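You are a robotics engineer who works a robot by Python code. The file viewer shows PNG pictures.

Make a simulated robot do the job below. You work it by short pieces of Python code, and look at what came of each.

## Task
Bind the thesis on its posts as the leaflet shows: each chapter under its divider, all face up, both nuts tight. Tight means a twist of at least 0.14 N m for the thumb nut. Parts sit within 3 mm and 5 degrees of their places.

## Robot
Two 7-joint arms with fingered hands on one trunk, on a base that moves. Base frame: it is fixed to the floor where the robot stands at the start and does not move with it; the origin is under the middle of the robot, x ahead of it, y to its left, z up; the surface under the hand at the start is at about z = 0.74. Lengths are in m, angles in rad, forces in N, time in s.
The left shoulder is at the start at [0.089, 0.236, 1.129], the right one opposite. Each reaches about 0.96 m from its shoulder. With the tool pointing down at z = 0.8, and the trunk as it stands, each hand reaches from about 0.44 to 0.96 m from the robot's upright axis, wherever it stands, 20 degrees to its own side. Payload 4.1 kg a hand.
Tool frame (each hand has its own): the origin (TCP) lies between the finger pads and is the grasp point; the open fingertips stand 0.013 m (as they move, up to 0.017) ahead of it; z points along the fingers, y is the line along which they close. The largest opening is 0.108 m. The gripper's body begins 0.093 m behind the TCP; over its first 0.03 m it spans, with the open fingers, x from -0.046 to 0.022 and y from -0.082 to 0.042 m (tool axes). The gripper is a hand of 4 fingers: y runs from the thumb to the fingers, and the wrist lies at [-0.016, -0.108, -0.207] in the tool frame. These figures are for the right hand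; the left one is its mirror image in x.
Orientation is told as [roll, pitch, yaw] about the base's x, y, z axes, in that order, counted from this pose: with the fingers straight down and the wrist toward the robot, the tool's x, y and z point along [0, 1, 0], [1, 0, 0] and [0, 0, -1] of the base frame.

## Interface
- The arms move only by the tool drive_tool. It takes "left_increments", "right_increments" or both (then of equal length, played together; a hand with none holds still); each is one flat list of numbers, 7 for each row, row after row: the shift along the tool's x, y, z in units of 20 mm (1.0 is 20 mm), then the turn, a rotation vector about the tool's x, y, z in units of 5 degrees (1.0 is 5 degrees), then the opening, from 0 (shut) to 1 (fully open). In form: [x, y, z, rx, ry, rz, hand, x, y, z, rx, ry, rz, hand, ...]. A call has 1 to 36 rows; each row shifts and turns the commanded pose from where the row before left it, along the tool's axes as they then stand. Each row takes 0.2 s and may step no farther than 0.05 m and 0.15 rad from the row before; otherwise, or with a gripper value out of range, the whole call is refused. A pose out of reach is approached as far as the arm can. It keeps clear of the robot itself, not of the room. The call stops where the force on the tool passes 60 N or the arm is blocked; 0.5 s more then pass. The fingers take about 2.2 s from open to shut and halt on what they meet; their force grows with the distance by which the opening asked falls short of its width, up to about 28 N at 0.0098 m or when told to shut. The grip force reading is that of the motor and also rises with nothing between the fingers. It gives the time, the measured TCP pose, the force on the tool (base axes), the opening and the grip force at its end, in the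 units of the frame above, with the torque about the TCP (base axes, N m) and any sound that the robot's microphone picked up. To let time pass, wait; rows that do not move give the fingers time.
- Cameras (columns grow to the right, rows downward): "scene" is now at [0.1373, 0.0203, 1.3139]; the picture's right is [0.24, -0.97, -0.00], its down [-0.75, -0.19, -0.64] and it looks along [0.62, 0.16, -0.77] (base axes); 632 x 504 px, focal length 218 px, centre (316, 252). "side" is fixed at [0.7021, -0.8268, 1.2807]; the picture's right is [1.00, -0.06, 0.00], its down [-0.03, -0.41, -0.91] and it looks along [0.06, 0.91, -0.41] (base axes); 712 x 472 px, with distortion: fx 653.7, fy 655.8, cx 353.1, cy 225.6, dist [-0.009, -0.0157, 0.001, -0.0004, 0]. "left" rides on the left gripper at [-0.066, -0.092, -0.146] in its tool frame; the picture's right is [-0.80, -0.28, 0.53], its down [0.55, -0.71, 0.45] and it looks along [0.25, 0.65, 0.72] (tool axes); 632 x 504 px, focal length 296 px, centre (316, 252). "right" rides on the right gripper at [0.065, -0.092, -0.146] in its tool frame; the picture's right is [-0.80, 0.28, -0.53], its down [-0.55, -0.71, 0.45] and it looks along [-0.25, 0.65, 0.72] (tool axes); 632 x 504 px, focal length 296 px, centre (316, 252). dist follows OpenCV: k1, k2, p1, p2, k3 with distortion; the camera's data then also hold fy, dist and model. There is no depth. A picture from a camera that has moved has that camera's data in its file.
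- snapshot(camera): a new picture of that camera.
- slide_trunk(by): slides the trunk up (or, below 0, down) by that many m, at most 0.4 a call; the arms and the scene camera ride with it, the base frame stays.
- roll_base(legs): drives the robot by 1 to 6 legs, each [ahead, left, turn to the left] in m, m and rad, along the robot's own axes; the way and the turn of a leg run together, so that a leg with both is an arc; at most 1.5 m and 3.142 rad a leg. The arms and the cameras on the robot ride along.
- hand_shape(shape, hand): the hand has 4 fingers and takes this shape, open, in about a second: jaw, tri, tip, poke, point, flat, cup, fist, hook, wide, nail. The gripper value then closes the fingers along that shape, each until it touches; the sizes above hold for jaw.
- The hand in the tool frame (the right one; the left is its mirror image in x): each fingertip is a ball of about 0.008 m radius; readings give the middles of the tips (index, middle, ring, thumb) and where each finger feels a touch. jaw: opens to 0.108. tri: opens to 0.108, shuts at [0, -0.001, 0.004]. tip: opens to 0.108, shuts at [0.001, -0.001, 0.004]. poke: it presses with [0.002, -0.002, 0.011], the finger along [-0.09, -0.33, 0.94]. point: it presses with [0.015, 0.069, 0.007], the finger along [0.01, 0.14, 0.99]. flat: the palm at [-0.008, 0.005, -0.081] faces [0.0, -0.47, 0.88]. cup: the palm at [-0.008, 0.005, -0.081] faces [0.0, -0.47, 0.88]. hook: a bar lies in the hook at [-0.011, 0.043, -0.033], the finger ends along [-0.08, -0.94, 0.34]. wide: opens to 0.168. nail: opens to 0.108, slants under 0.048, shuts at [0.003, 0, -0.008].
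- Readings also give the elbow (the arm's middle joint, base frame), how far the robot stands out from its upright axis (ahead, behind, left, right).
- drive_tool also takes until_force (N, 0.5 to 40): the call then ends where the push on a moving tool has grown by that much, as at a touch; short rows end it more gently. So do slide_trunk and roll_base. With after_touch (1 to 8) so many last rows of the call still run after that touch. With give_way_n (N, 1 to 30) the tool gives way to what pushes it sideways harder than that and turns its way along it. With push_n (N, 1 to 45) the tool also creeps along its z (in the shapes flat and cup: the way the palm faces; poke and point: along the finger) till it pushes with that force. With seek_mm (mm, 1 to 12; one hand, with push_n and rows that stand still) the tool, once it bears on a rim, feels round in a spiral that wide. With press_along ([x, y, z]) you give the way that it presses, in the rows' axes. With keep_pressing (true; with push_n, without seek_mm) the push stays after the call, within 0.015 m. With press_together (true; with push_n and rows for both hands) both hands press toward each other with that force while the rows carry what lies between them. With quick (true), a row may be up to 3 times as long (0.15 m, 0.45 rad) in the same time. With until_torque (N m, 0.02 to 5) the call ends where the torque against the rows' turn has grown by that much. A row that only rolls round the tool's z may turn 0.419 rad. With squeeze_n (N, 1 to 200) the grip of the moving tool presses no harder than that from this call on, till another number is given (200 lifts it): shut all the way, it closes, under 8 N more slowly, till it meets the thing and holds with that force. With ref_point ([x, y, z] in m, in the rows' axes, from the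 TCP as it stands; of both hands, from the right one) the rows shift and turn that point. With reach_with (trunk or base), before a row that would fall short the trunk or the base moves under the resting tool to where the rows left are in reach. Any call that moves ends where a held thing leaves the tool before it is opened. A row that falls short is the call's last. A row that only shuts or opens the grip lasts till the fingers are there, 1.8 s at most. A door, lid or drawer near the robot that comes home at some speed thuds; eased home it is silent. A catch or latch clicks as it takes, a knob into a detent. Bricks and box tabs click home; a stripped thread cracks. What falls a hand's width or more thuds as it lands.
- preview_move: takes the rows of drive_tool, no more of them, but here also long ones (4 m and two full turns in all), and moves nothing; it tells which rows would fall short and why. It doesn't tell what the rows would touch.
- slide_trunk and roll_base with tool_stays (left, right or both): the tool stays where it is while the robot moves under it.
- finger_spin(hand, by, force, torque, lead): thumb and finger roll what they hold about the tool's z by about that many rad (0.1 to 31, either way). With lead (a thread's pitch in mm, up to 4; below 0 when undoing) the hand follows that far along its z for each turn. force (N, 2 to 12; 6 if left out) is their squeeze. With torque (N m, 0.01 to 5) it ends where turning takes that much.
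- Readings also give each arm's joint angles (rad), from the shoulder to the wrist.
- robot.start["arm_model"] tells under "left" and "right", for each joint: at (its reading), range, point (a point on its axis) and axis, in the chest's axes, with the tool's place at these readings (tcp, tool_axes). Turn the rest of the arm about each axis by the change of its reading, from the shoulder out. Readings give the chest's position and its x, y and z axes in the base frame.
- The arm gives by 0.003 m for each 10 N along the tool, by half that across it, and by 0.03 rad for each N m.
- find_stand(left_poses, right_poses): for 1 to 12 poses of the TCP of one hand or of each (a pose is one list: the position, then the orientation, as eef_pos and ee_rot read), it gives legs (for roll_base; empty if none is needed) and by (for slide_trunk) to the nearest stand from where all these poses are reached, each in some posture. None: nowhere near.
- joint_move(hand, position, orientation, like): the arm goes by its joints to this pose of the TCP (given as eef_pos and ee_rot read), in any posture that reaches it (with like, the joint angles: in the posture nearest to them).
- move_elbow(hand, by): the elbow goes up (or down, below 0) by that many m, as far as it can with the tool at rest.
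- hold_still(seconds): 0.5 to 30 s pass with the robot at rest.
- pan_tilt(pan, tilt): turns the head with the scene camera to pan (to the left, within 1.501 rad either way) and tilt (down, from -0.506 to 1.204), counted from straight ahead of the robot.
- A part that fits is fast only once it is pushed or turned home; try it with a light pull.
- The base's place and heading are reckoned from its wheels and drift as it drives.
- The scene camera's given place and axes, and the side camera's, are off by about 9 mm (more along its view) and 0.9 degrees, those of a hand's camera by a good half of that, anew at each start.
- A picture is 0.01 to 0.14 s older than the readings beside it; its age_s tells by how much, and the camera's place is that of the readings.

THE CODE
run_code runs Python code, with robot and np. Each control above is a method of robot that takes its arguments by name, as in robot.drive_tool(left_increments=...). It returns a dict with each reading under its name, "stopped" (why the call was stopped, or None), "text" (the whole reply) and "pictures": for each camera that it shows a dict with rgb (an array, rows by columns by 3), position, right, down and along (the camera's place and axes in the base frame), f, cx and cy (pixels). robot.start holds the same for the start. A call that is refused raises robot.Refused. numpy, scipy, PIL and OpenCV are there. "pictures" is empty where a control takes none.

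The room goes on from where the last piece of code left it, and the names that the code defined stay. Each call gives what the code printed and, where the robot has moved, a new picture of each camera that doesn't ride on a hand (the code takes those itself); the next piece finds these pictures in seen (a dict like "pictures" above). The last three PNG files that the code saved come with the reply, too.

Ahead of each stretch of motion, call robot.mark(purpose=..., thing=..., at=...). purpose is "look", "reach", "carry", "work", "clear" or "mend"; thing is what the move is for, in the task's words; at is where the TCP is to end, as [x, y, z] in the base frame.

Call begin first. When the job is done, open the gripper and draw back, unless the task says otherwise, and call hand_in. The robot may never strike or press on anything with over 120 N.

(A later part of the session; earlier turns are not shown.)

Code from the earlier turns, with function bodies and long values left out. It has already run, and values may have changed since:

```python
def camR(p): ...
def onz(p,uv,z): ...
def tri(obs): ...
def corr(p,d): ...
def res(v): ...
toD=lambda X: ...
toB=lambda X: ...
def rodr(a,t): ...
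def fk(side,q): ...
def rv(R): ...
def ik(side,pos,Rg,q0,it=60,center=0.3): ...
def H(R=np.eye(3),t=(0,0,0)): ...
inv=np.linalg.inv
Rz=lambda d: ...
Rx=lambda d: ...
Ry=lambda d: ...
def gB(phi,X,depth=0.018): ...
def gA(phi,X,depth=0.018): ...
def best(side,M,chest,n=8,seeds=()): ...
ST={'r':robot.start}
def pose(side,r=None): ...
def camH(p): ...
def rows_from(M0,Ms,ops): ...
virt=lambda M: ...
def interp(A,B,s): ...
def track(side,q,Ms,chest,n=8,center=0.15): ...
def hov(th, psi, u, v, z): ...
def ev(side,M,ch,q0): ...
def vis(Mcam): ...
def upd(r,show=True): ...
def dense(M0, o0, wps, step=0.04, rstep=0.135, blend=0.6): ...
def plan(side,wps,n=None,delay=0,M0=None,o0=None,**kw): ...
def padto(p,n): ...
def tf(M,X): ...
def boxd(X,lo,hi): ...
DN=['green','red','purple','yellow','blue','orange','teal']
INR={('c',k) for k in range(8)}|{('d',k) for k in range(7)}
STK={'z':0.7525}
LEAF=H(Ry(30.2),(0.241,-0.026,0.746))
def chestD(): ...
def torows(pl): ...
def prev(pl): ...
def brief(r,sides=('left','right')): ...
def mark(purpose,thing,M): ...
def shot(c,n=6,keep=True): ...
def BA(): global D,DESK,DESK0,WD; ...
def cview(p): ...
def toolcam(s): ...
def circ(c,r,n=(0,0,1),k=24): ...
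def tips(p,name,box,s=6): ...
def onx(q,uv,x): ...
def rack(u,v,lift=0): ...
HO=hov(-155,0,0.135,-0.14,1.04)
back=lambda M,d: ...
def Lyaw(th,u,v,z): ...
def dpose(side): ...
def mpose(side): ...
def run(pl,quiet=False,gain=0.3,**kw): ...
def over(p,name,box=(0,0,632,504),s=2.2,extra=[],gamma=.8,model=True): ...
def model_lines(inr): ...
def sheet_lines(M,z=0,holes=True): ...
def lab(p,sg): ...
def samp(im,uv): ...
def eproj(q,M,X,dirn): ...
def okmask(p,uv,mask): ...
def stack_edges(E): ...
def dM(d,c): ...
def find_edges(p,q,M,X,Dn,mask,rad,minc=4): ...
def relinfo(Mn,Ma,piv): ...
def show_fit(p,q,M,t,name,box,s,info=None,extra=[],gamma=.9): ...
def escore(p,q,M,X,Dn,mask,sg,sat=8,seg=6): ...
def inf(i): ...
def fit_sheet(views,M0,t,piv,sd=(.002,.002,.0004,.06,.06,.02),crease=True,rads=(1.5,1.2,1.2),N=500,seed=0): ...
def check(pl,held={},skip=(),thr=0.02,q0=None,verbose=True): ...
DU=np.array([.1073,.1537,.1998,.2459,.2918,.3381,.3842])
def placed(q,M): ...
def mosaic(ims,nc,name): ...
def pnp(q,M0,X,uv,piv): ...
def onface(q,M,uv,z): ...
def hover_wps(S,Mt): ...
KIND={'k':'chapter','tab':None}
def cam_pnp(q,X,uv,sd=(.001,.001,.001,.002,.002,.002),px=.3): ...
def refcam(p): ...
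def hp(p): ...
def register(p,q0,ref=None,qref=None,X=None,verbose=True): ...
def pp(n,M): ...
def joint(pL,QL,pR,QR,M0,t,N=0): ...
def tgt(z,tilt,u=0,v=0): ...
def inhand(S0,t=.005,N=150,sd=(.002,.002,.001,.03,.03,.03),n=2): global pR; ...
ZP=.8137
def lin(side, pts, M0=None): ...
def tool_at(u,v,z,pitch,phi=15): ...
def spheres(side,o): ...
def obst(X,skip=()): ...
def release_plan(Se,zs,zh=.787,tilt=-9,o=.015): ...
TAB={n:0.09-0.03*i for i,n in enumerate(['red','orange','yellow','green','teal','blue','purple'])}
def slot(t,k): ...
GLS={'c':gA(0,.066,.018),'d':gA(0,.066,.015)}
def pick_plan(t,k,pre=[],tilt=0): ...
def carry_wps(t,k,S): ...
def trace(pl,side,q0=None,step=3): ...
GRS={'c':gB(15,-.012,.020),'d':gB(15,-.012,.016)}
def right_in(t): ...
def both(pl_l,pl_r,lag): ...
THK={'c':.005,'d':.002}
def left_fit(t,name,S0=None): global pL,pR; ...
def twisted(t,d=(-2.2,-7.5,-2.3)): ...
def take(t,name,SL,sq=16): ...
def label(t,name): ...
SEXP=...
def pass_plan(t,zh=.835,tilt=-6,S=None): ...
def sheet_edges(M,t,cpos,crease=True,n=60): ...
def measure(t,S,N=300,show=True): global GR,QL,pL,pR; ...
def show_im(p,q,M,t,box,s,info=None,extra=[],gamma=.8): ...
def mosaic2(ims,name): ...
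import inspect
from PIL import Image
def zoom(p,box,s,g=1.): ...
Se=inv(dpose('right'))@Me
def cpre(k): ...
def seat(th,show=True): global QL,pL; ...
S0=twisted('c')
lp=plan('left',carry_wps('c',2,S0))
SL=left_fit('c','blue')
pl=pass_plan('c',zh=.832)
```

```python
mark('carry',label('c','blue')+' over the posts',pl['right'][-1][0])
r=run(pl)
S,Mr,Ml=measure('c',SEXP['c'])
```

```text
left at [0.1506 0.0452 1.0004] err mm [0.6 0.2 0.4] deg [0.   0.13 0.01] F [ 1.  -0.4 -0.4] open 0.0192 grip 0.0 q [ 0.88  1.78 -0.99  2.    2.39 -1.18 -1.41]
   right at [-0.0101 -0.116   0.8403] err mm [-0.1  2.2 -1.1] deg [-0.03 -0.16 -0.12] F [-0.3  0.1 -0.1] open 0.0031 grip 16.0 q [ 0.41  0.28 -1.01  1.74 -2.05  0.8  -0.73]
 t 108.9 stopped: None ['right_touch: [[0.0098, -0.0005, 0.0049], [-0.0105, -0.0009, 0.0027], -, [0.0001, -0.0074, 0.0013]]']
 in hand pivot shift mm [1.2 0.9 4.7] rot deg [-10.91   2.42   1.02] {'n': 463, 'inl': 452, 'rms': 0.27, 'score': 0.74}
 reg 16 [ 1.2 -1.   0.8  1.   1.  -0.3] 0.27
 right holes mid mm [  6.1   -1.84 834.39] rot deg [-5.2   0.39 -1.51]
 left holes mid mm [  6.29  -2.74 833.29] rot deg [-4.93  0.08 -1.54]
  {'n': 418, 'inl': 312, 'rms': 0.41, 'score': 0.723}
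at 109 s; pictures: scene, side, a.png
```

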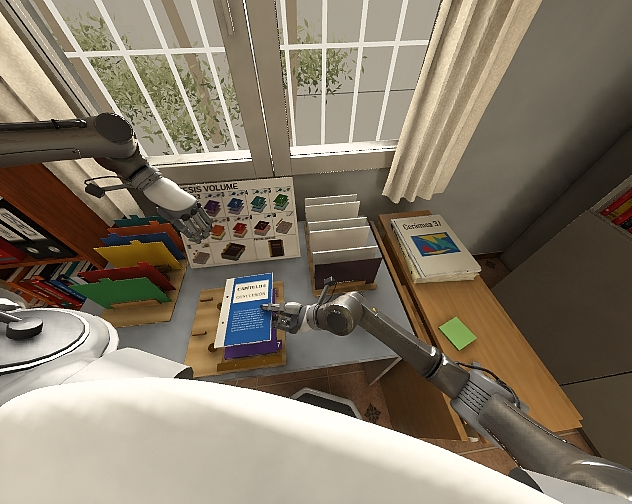

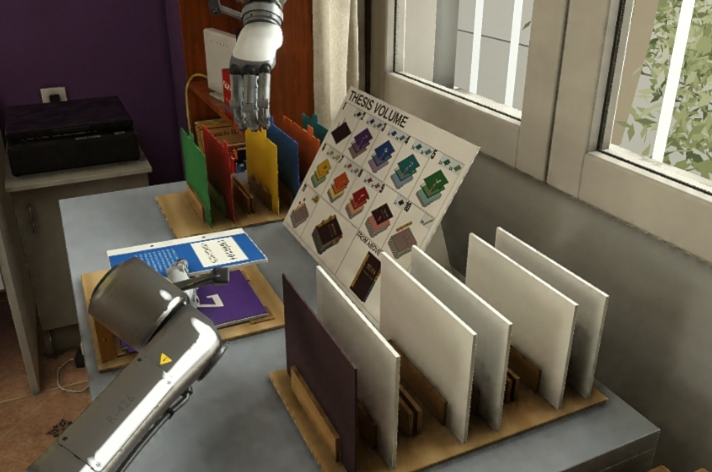

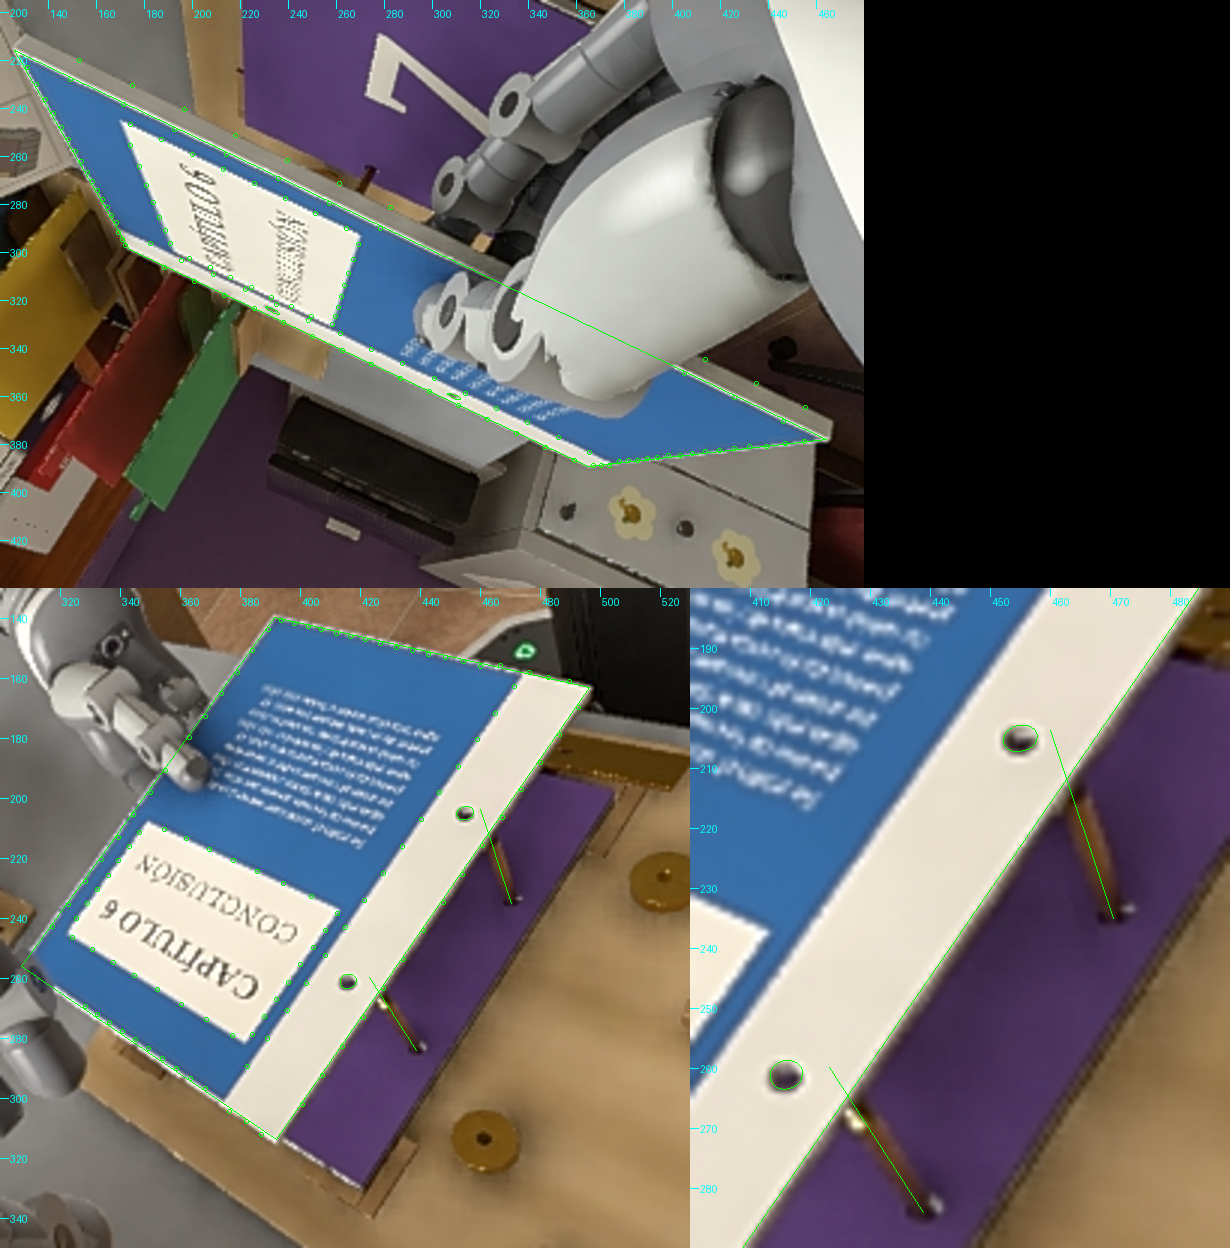

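```python
def align(t,name,w=.5,gap=.004,tilt=-6,n=5):
    global S,Mr,Ml,Se
    th=THK[t] if KIND.get('thk') is None else KIND['thk']
    Me=interp(Ml,Mr,w); Se=inv(dpose('right'))@Me
    pl={'right':lin('right',[(tgt(ZP+gap+th/2,tilt,0,0)@inv(Se),0,n)])}
    mark('carry',label(t,name)+' onto the posts',pl['right'][-1][0]); run(pl,gain=0)
    S,Mr,Ml=measure(t,S)
def thread(t,name,w=.5,tilt=-6,z=.803,du=0,dv=0):
    global S,Mr,Ml,Se
    th=THK[t] if KIND.get('thk') is None else KIND['thk']
    Me=interp(Ml,Mr,w); Se=inv(dpose('right'))@Me
    pl={'right':lin('right',[(tgt(ZP+.0025+th/2,tilt,du,dv)@inv(Se),0,2),(tgt(ZP-.003+th/2,tilt,du,dv)@inv(Se),0,3),(tgt(z,tilt,du,dv)@inv(Se),0,3)])}
    mark('carry',label(t,name)+' onto the posts',pl['right'][-1][0]); run(pl,gain=0)
    S,Mr,Ml=measure(t,S)
SEXP['c']=interp(SEXP['c'],S,.7)
align('c','blue')
```

```text
right at [-0.0129 -0.1127  0.829 ] err mm [ 0.3  2.8 -0.3] deg [-0.1 -0.1 -0.1] F [0.3 0.5 0.2] open 0.0031 grip 16.0 q [ 0.41  0.28 -1.03  1.71 -2.03  0.79 -0.77]
 t 110.4 stopped: None ['right_touch: [[0.0089, -0.0014, 0.0044], [-0.0107, -0.0014, 0.0021], -, [-0.0006, -0.007, 0.0015]]']
 in hand pivot shift mm [1.2 1.  4.7] rot deg [-11.45   2.77   0.56] {'n': 463, 'inl': 447, 'rms': 0.26, 'score': 0.754}
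 reg 16 [ 0.9 -0.9  0.7  1.4  1.2 -0.4] 0.28
 right holes mid mm [  0.43   0.69 819.71] rot deg [-6.66  0.56 -0.46]
 left holes mid mm [  1.46   0.49 819.91] rot deg [-6.54  0.99 -0.89]
  {'n': 427, 'inl': 345, 'rms': 0.42, 'score': 0.726}
at 110 s; pictures: scene, side, a.png
```

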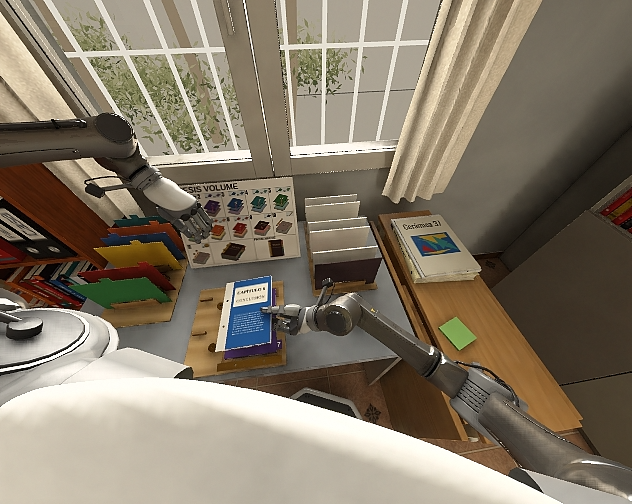

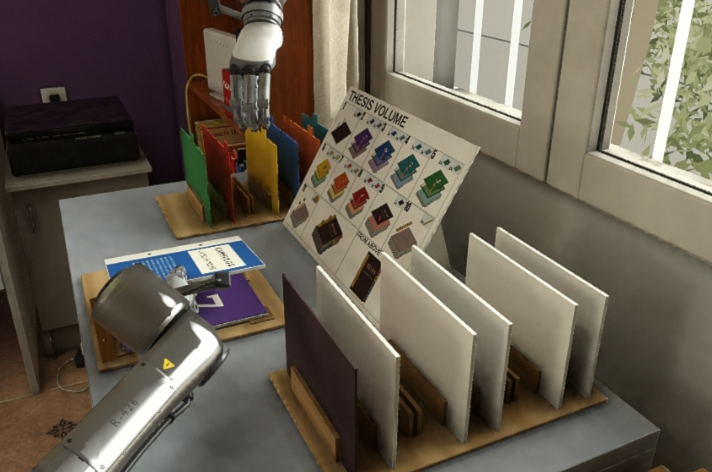

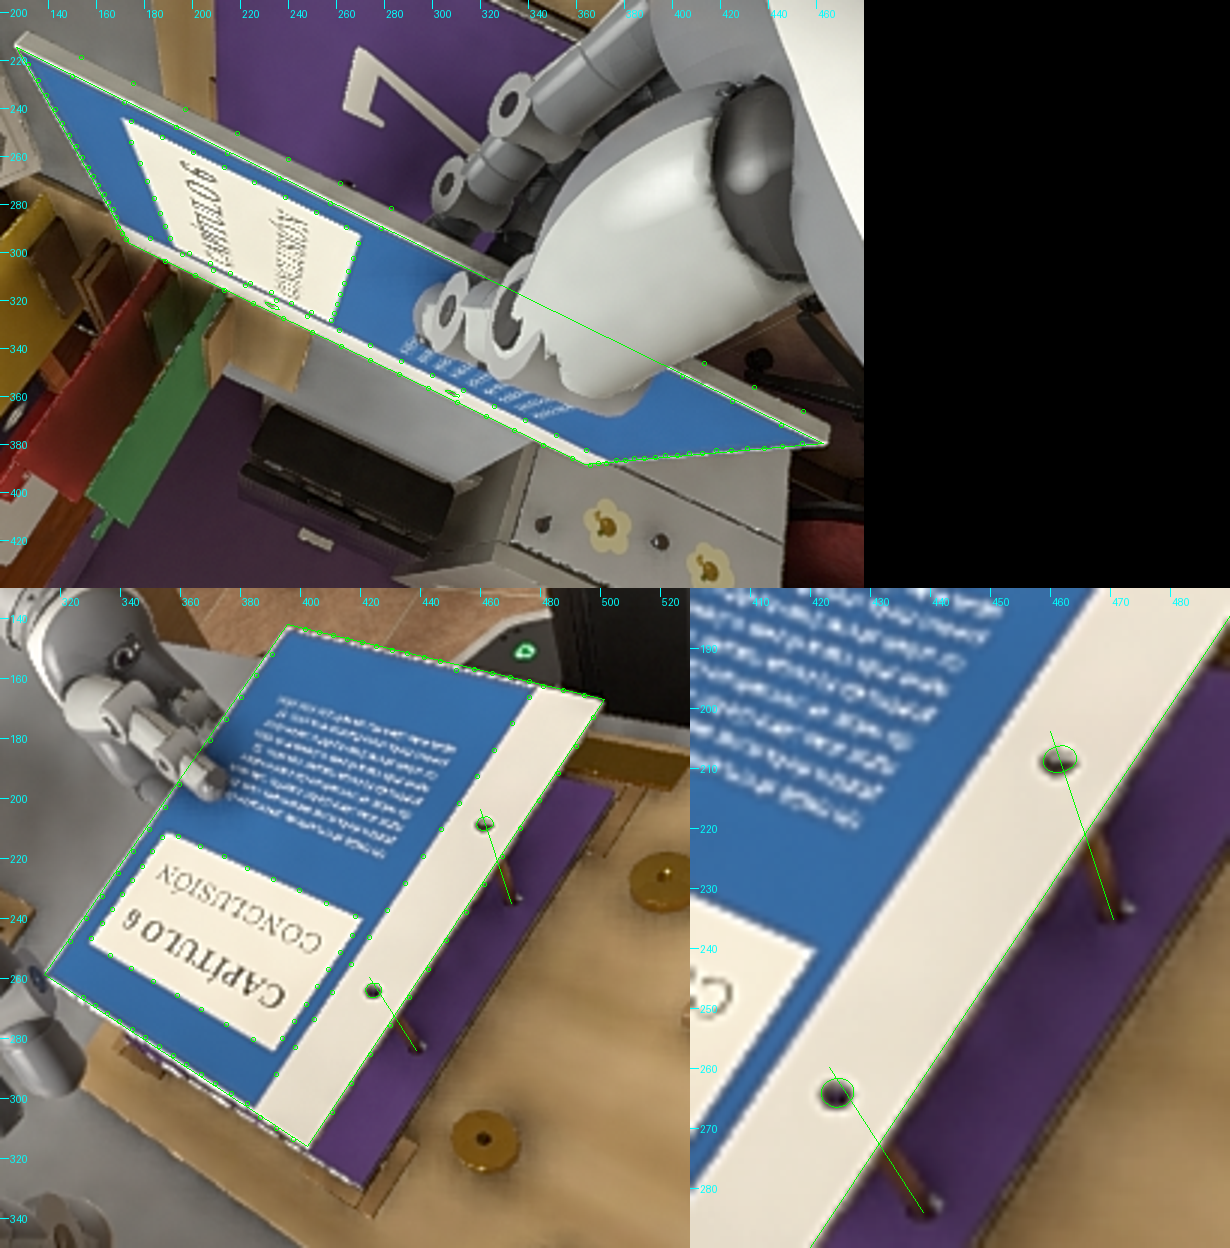

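```python
thread('c','blue',w=.4,z=.802)
```

```text
right at [-0.013  -0.1163  0.8108] err mm [-0.2  0.1  0.7] deg [-0.06  0.27 -0.12] F [0.5 0.1 0.8] open 0.0031 grip 16.4 q [ 0.4   0.28 -1.05  1.65 -1.96  0.74 -0.87]
 t 112.5 stopped: None ['right_touch: [[0.0091, -0.001, 0.0048], [-0.0095, -0.0014, 0.003], -, [0.0001, -0.0074, 0.0021]]']
 in hand pivot shift mm [1.2 0.7 4.7] rot deg [-9.    3.13  0.87] {'n': 463, 'inl': 457, 'rms': 0.23, 'score': 0.751}
 reg 16 [ 1.  -1.   0.7  1.1  1.3 -0.6] 0.35
 right holes mid mm [ -1.79  -0.24 806.67] rot deg [-3.69  0.3   0.72]
 left holes mid mm [ -1.39  -1.46 805.83] rot deg [-3.5   0.21  0.59]
  {'n': 437, 'inl': 348, 'rms': 0.4, 'score': 0.739}
at 112 s; pictures: scene, side, a.png
```

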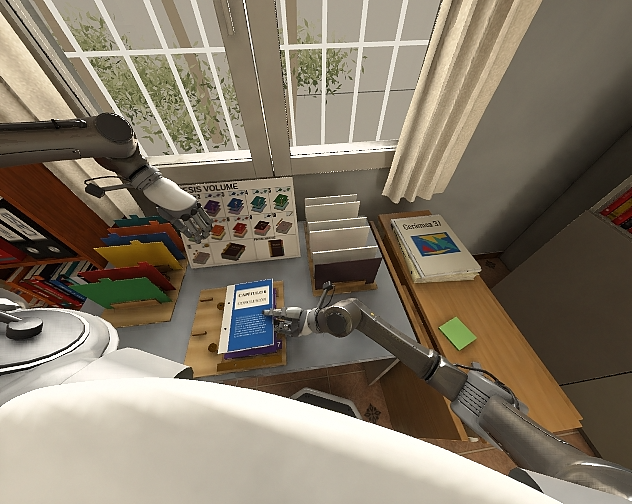

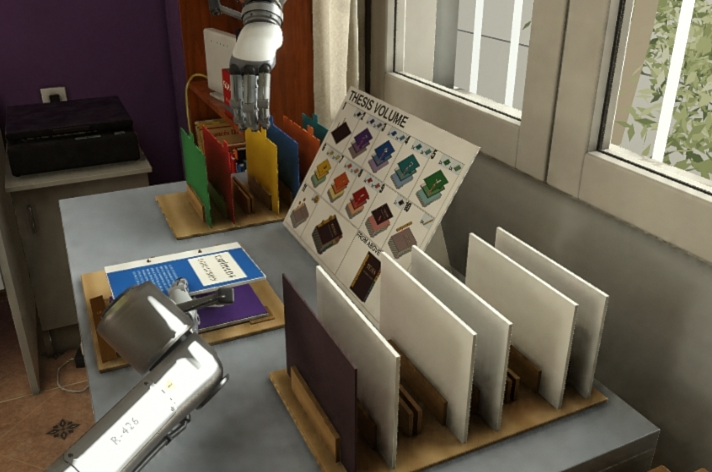

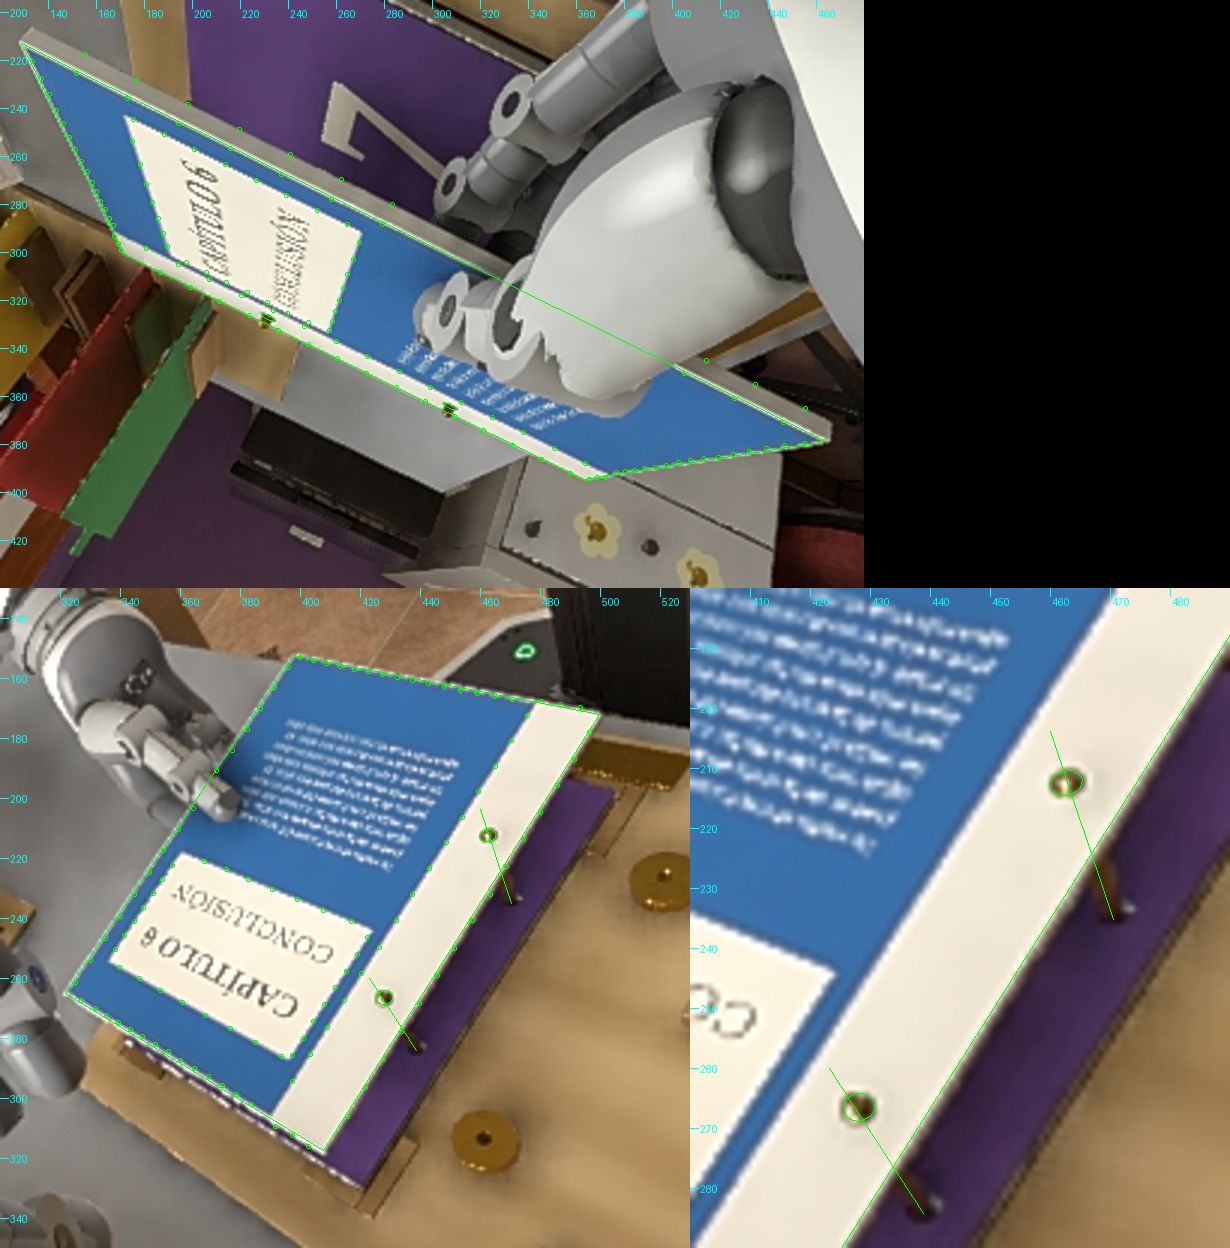

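```python
Me=interp(Ml,Mr,.5); Se=inv(dpose('right'))@Me
rp=release_plan(Se,STK['z'],zh=.789,tilt=-8); check({'right':rp},thr=.03)
print([(m[:3,3]).round(4).tolist() for m,o in rp])
for m,o in rp:
    sp=spheres('right',o); X=tf(m,sp[:,:3]); ob=obst(X); print({k:round(((ob[k]-sp[:,3]).min())*1000) for k in ('desk','board','stack')},end=' ')
print(); print(spheres('right',0.).round(3))
```

```text
rows 16 near: {'right desk': (13, 4), 'right board': (7, 4), 'right stack': (4, 4)} [('right', 'margin 0.39 err 0.0000')]
[[-0.0127, -0.1159, 0.808], [-0.0127, -0.1154, 0.8058], [-0.0126, -0.115, 0.8037], [-0.0125, -0.1145, 0.8016], [-0.0125, -0.1145, 0.8016], [-0.0125, -0.1147, 0.8004], [-0.0125, -0.1149, 0.7992], [-0.0125, -0.1151, 0.798], [-0.0125, -0.1152, 0.796], [-0.0125, -0.1154, 0.7941], [-0.0125, -0.1155, 0.7921], [-0.0125, -0.1255, 0.7928], [-0.0125, -0.1355, 0.7934], [-0.0125, -0.1455, 0.7941], [-0.018, -0.162, 0.815], [-0.0225, -0.1755, 0.8321]]
{'desk': 16, 'board': 14, 'stack': 8} {'desk': 16, 'board': 12, 'stack': 8} {'desk': 15, 'board': 11, 'stack': 7} {'desk': 14, 'board': 9, 'stack': 6} {'desk': 13, 'board': 7, 'stack': 4} {'desk': 15, 'board': 9, 'stack': 8} {'desk': 17, 'board': 11, 'stack': 10} {'desk': 19, 'board': 13, 'stack': 11} {'desk': 20, 'board': 14, 'stack': 10} {'desk': 22, 'board': 15, 'stack': 9} {'desk': 23, 'board': 17, 'stack': 9} {'desk': 24, 'board': 19, 'stack': 9} {'desk': 24, 'board': 20, 'stack': 10} {'desk': 25, 'board': 21, 'stack': 14} {'desk': 45, 'board': 39, 'stack': 38} {'desk': 62, 'board': 58, 'stack': 60} 
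[[ 0.009  0.008  0.004  0.008]
 [-0.01   0.008  0.004  0.008]
 [ 0.    -0.008  0.003  0.01 ]
 [-0.028  0.012 -0.046  0.011]
 [-0.028 -0.008 -0.055  0.009]
 [ 0.011  0.018 -0.014  0.009]
 [ 0.011  0.033 -0.039  0.01 ]
 [ 0.011  0.031 -0.063  0.01 ]
 [-0.01   0.018 -0.014  0.009]
 [-0.01   0.033 -0.039  0.01 ]
 [-0.01   0.031 -0.063  0.01 ]
 [ 0.011  0.028 -0.088  0.014]
 [-0.01   0.028 -0.088  0.014]
 [-0.03   0.028 -0.088  0.014]
 [-0.003 -0.02  -0.02   0.011]
 [-0.005 -0.035 -0.045  0.014]
 [-0.008 -0.045 -0.075  0.018]
 [-0.012 -0.01  -0.105  0.036]
 [-0.012 -0.05  -0.11   0.032]
 [-0.014 -0.045 -0.135  0.04 ]
 [-0.016 -0.075 -0.163  0.045]
 [-0.016 -0.108 -0.207  0.055]
 [ 0.068 -0.097 -0.152  0.027]]
at 112 s; pictures: none, as the robot has not moved
```

```python
mark('clear',label('c','blue'),rp[-1][0])
r=run({'right':rp})
STK['z']+=.005; STK['n']+=1
seat(.005)
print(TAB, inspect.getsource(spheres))
```

```text
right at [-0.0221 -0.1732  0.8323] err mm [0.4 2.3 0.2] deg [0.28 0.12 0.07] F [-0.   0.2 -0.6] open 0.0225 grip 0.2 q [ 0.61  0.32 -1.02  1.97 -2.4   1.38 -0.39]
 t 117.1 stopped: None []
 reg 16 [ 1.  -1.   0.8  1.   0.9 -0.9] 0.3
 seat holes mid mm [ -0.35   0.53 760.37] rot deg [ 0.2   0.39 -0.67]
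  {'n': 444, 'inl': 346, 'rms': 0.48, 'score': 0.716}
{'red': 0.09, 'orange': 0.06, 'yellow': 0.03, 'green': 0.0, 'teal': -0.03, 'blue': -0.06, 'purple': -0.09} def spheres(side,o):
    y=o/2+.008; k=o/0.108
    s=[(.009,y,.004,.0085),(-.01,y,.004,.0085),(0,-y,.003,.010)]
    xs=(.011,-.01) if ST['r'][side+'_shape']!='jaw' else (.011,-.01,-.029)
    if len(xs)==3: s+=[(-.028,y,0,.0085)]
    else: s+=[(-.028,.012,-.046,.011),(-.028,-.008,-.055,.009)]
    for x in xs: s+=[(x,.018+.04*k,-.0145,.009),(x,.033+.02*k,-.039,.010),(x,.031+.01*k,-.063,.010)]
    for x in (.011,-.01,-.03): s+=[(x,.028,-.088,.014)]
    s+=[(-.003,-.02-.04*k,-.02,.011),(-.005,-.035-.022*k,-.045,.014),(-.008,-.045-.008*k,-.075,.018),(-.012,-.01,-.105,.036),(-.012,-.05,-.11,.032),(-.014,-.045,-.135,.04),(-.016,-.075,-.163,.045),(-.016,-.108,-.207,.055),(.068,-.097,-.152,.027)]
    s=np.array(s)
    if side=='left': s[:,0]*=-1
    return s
at 117 s; pictures: scene, side, a.png
```

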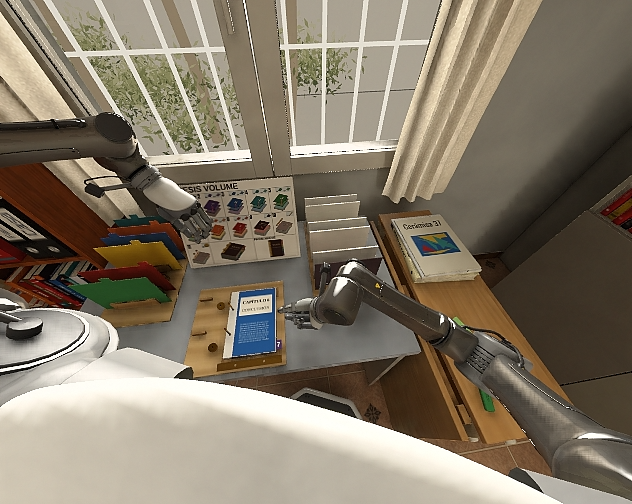

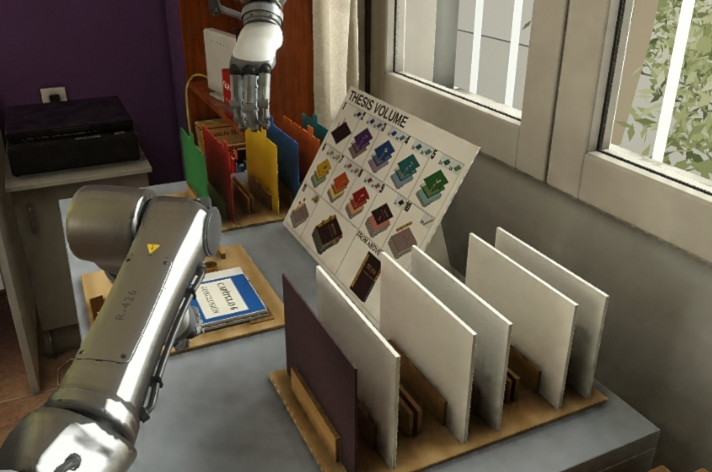

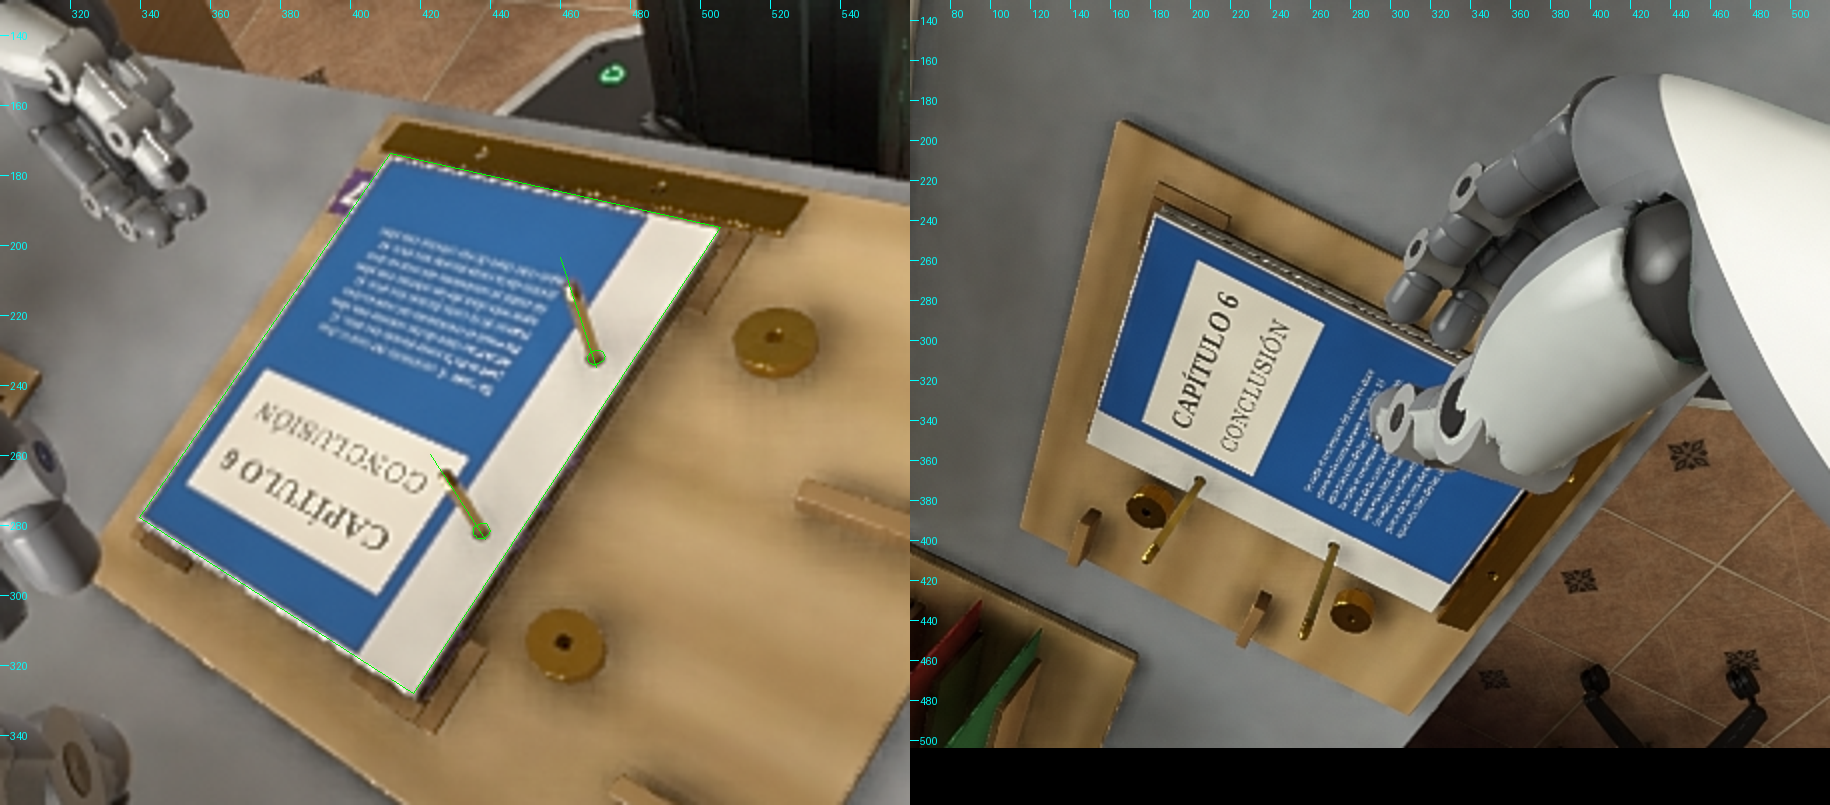

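```python
PLACED=[('purple',.7576)]
def obst(X,skip=()):
    o={'desk':boxd(X,(-.155,-.555,.6),(.45,.52,.7412)),'board':boxd(X,(-.139,-.161,.7),(.139,.127,.7475)),'stack':boxd(X,(-.105,-.1365,.7),(.105,.012,STK['z'])),'window':.585-X[:,0],'shelf':.55-X[:,1],
       'curtainL':boxd(X,(.43,.40,.8),(.6,.7,2)),'curtainR':boxd(X,(.48,-.95,.8),(.6,-.6,2)),'cab':boxd(X,(-.38,-1.1,0),(.5,-.58,.75)),
       'leaflet':boxd(tf(inv(LEAF),X),(0,-.21,0),(.004,.21,.3)),'rackC':boxd(X,(.06,-.488,.7),(.43,-.262,.78)),'rackD':boxd(X,(.038,.202,.7),(.41,.431,.78))}
    for s in (-1,1): o['post%d'%s]=boxd(X,(s*.04-.0025,-.0025,.74),(s*.04+.0025,.0025,ZP))
    for nm,z in PLACED: o['tab '+nm]=boxd(X,(TAB[nm]-.014,-.149,z-.002),(TAB[nm]+.014,-.136,z))
    for t,k in INR:
        u,v=slot(t,k); o[t+str(k)]=boxd(X,(u-.0025,v-.105,.74),(u+.0025,v+.105,.897)) if t=='c' else boxd(X,(u-.001,v-.105,.74),(u+.001,v+.105,.8965))
        if t=='d':
            c=tf(rack(u,v),[(TAB[DN[k]],-.142,0)])[0]; o['d%d'%k]=np.minimum(o['d%d'%k],boxd(X,(u-.001,c[1]-.014,.89),(u+.001,c[1]+.014,.9085)))
    return {k:v for k,v in o.items() if k not in skip}
_sph0=spheres
def spheres(side,o):
    s=_sph0(side,o); ex=[]
    ids=[i for i in range(len(s)) if abs(s[i,2]+.0145)<1e-6]
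    for i in ids: ex+=[s[i]*(1-f)+s[i+1]*f for f in (.33,.66)]
    return np.r_[s,ex]
print(GLS['d'][:3,3],DU)
def dpre(k): return [(Lyaw(-55,.17+.3*(DU[k]-.17),.18,.985),.016)]
for tl in (0,6,-6):
    pl={'left':pick_plan('d',4,pre=dpre(4),tilt=tl)}; print(tl); check(pl,thr=.03)
```

```text
[ 0.066 -0.121  0.   ] [0.1073 0.1537 0.1998 0.2459 0.2918 0.3381 0.3842]
0
 rows 22 near: {'left d5': (5, 20), 'left d4': (-3, 21), 'left d3': (9, 20)} [('left', 'margin 0.41 err 0.0000')]
6
 rows 22 near: {'left d5': (0, 20), 'left d4': (-3, 21), 'left d3': (12, 20)} [('left', 'margin 0.41 err 0.0000')]
-6
 rows 22 near: {'left d5': (9, 20), 'left d4': (-3, 21), 'left d3': (7, 20)} [('left', 'margin 0.41 err 0.0000')]
at 117 s; pictures: none, as the robot has not moved
```

```python
pl={'left':pick_plan('d',4,pre=dpre(4),tilt=-5)}; prev(pl)
mark('reach',label('d','blue'),pl['left'][-1][0])
r=run(pl,squeeze_n=16)
pL=shot('left',2,keep=False); Image.fromarray(pL['rgb']).resize((1264,1008),Image.BICUBIC).save('a.png')
S0=twisted('d'); lp=plan('left',carry_wps('d',4,S0)); pl=both(lp,right_in('d'),3); check(pl,held={'left':inv(S0)},skip=('d4',),thr=.04)
```

```text
preview: ['every row is in reach']
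   left at [0.291  0.2523 0.8804] err mm [-0.8 -1.4 -0.9] deg [-0.   -0.04 -0.36] F [-0.5 -0.9  0.1] open 0.0 grip 16.2 q [ 0.5   1.83 -1.39  1.74  0.04 -0.22  2.  ]
 t 122.8 stopped: None ['left_touch: [[-0.0083, 0.001, 0.0029], [0.0091, 0.0014, 0.0033], [0.0287, 0.0003, 0.0002], [-0.002, -0.0005, 0.0036]]']
 rows 33 near: {'left d5': (13, 0), 'left d3': (13, 0), 'left sheet desk': (3, 0), 'left sheet leaflet': (26, 3), 'left sheet rackD': (-34, 0), 'left sheet d5': (35, 0), 'left sheet d3': (18, 4), 'hands ': (36, 32), 'left sheet right': (19, 30)} [('left', 'margin 0.33 err 0.0000'), ('right', 'margin 0.39 err 0.0000')]
at 123 s; pictures: scene, side, a.png
```

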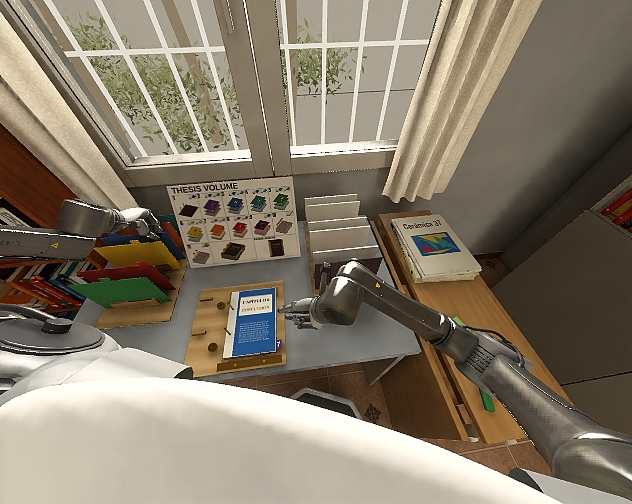

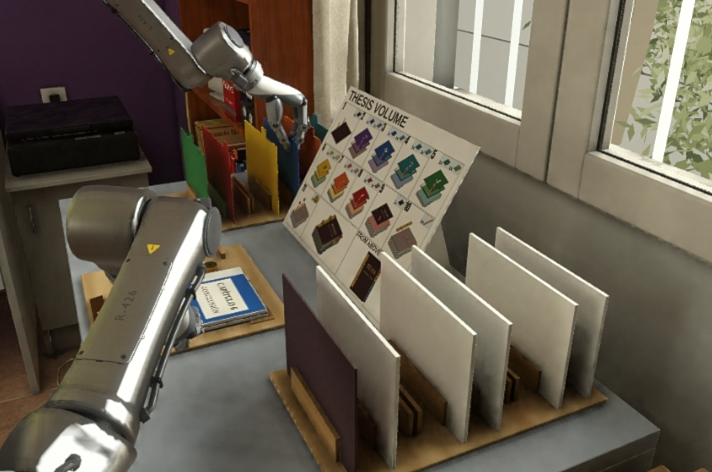

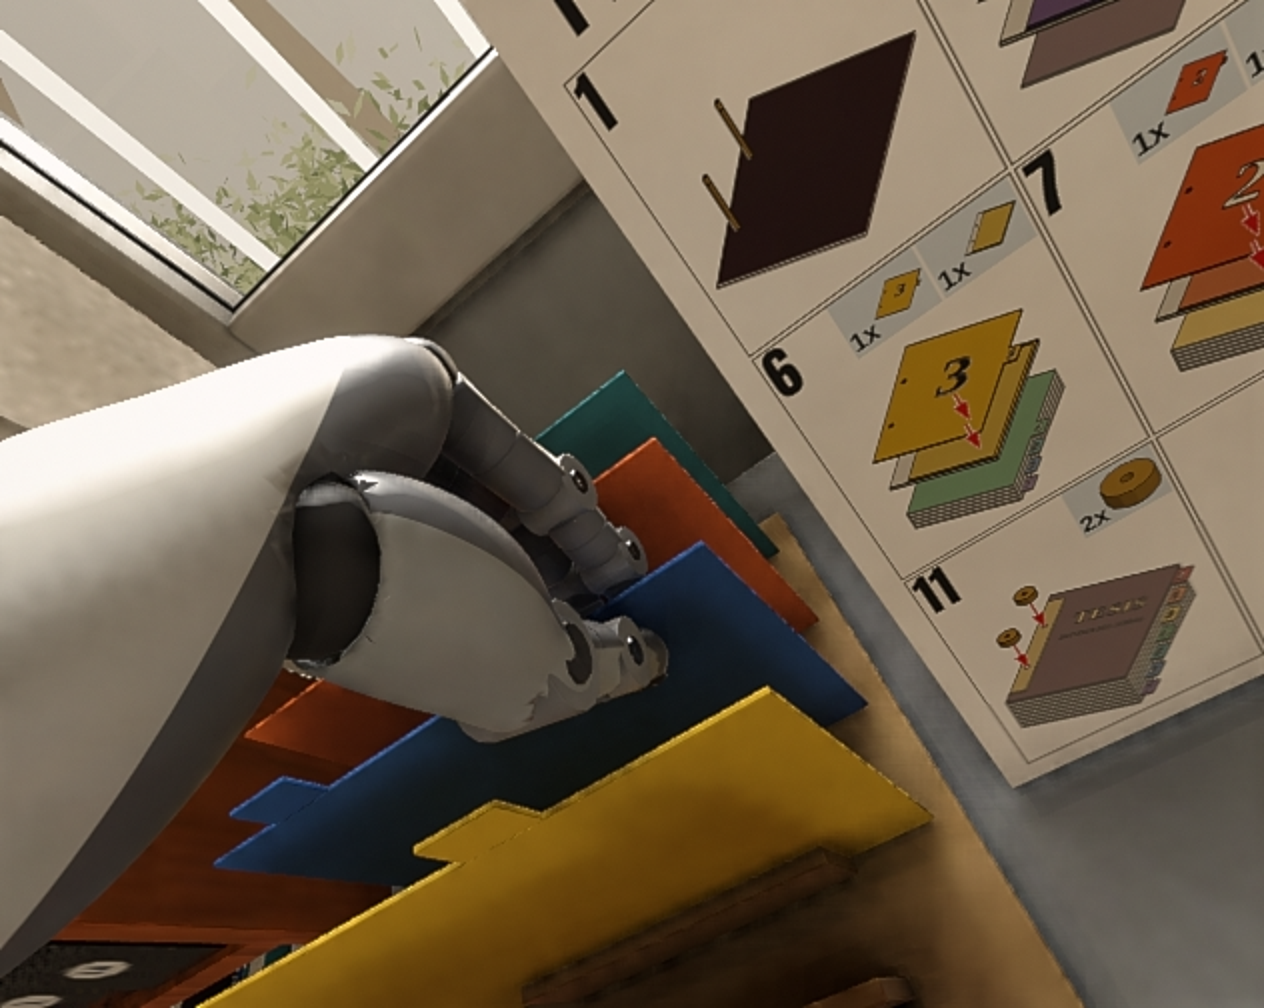

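```python
prev(pl)
mark('carry',label('d','blue')+' to the right hand',pl['left'][-1][0])
r=run(pl); INR.discard(('d',4))
SL=left_fit('d','blue')
```

```text
preview: ['every row is in reach']
   left at [ 0.1076 -0.0812  1.0255] err mm [ 0.5 -1.   0.5] deg [-0.01  0.14  0.15] F [-0.5 -0.2  0.1] open 0.0 grip 15.5 q [ 1.47  1.46 -1.44  2.07  2.44 -1.39 -1.71]
   right at [ 0.1459 -0.1638  1.0708] err mm [ 0.6 -1.6  0.4] deg [-0.01  0.06 -0.15] F [-0.8 -0.6 -0.3] open 0.0282 grip 0.1 q [ 1.46  0.31 -1.02  1.51 -1.91  1.15 -2.4 ]
 t 129.9 stopped: None ['left_touch: [[-0.0082, 0.0033, 0.0042], [0.009, 0.001, 0.0042], [0.026, -0.0014, -0.0003], [-0.0005, -0.0001, 0.0031]]']
 left in hand pivot shift mm [-1.   0.3  0.2] rot deg [-1.45 -7.13 -1.98] {'n': 188, 'inl': 156, 'rms': 0.39, 'score': 0.734}
at 130 s; pictures: scene, side, a.png, b.png
```

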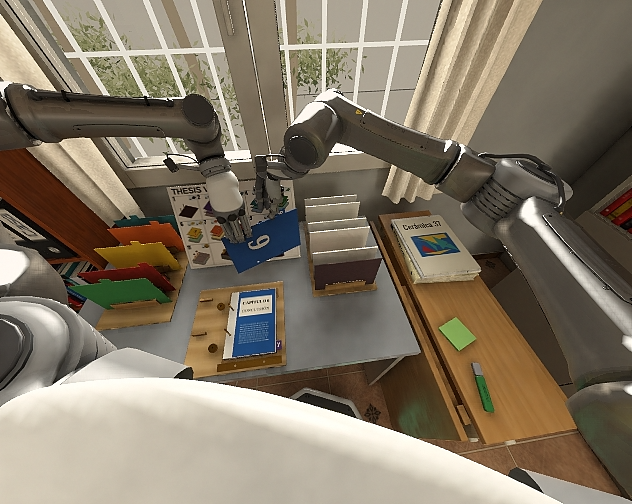

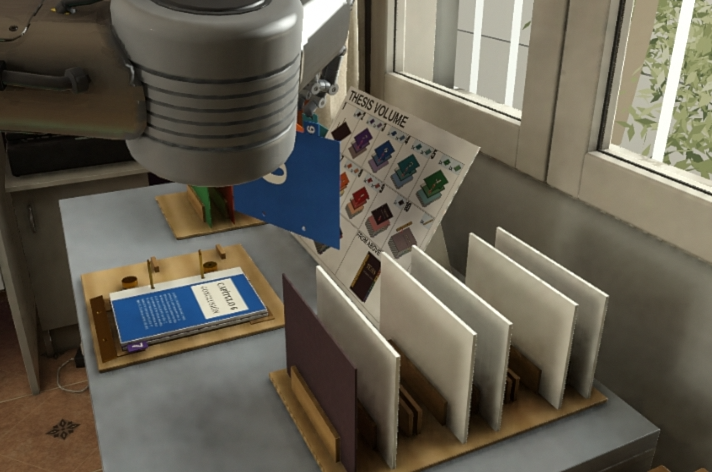

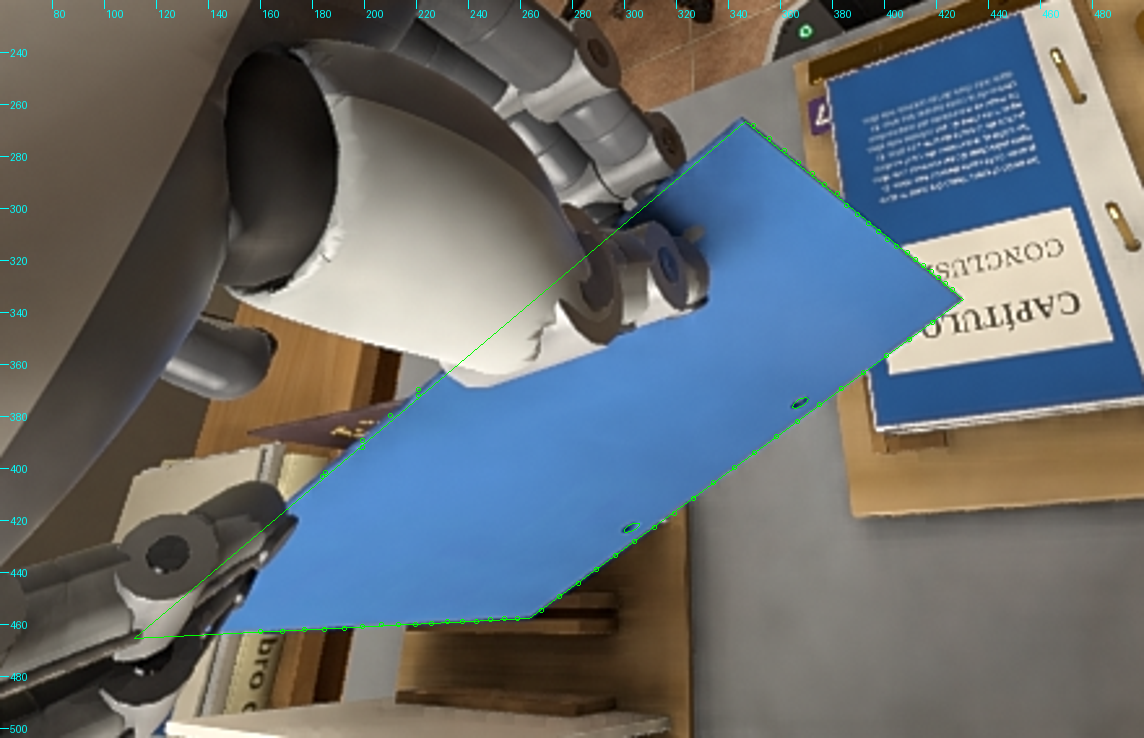

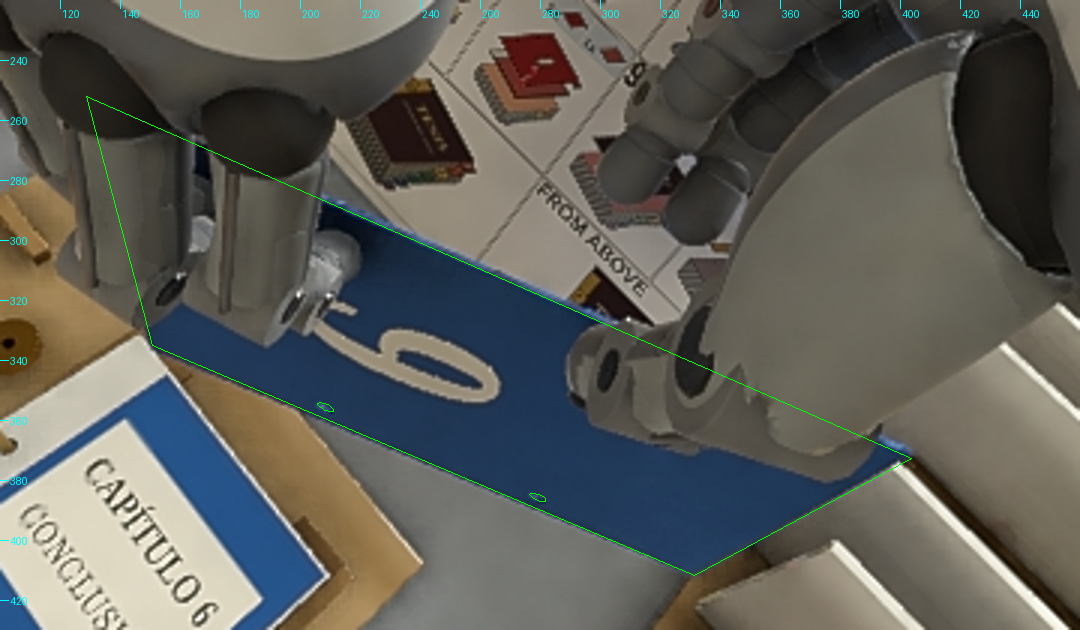

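```python
def held3():
    tc=ST['r'].get('right_touch'); ok=tc is not None and sum(isinstance(x,(list,tuple)) and len(x)==3 for x in tc)>=3 and ST['r']['right_grasp_force']>12
    print(' held',ok); return ok
def handover(t,name,zh=.83,tilt=-6):
    global S,Mr,Ml
    take(t,name,SL,sq=16)
    if not held3(): return
    pl=pass_plan(t,zh=zh,tilt=tilt); low,_=check(pl,held={'right':inv(SEXP[t])},thr=.015)
    mark('carry',label(t,name)+' over the posts',pl['right'][-1][0]); run(pl)
    S,Mr,Ml=measure(t,SEXP[t])
handover('d','blue',zh=.828)
```

```text
right at [ 0.1417 -0.1525  1.0242] err mm [ 1.7 -0.1 -0. ] deg [ 0.19 -0.03  0.07] F [-0.9 -0.9 -0.4] open 0.0128 grip 15.9 q [ 1.41  0.27 -1.08  1.51 -1.97  1.1  -2.37]
 t 131.8 stopped: None ['left_touch: [[-0.01, 0.0036, 0.0044], [0.0078, 0.0001, 0.0031], [0.0259, -0.0032, -0.0012], [-0.0014, -0.0013, 0.0031]]', 'right_touch: [[0.0083, 0.0041, 0.0023], [-0.01, 0.0044, 0.0014], -, [0.0014, 0.0016, 0.0002]]']
 held True
 rows 26 near: {'right sheet post-1': (15, 25), 'right sheet post1': (15, 25), 'right sheet left': (8, 0)} [('left', 'margin 0.36 err 0.0000'), ('right', 'margin 0.59 err 0.0000')]
   left at [0.1507 0.043  1.0003] err mm [ 0.7 -2.   0.3] deg [-0.21 -0.02  0.01] F [0.6 0.3 0.1] open 0.0201 grip 0.0 q [ 1.32  1.79 -1.48  2.    2.43 -1.13 -1.46]
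   right at [-0.0136 -0.1205  0.8397] err mm [-1.5 -0.8 -0. ] deg [ 0.21 -0.19 -0.15] F [-0.6  0.3 -0.3] open 0.0058 grip 16.0 q [ 0.48  0.25 -0.99  1.85 -2.31  1.09 -0.52]
 t 138.7 stopped: None ['right_touch: [[0.0092, 0.0045, 0.0034], [-0.0101, 0.0028, 0.002], -, [0.0015, 0.0022, 0.0011]]']
 in hand pivot shift mm [-0.   6.7 -1.5] rot deg [ 3.49  3.77 -2.08] {'n': 247, 'inl': 247, 'rms': 0.23, 'score': 0.716}
 reg 16 [ 0.5 -0.3 -0.3 -0.3  1.1 -0.1] 0.45
 right holes mid mm [  6.29   3.7  825.51] rot deg [-5.5   0.12 -3.26]
 left holes mid mm [  6.28   4.68 824.74] rot deg [-5.34 -0.04 -3.22]
  {'n': 217, 'inl': 199, 'rms': 0.27, 'score': 0.734}
at 139 s; pictures: scene, side, a.png
```

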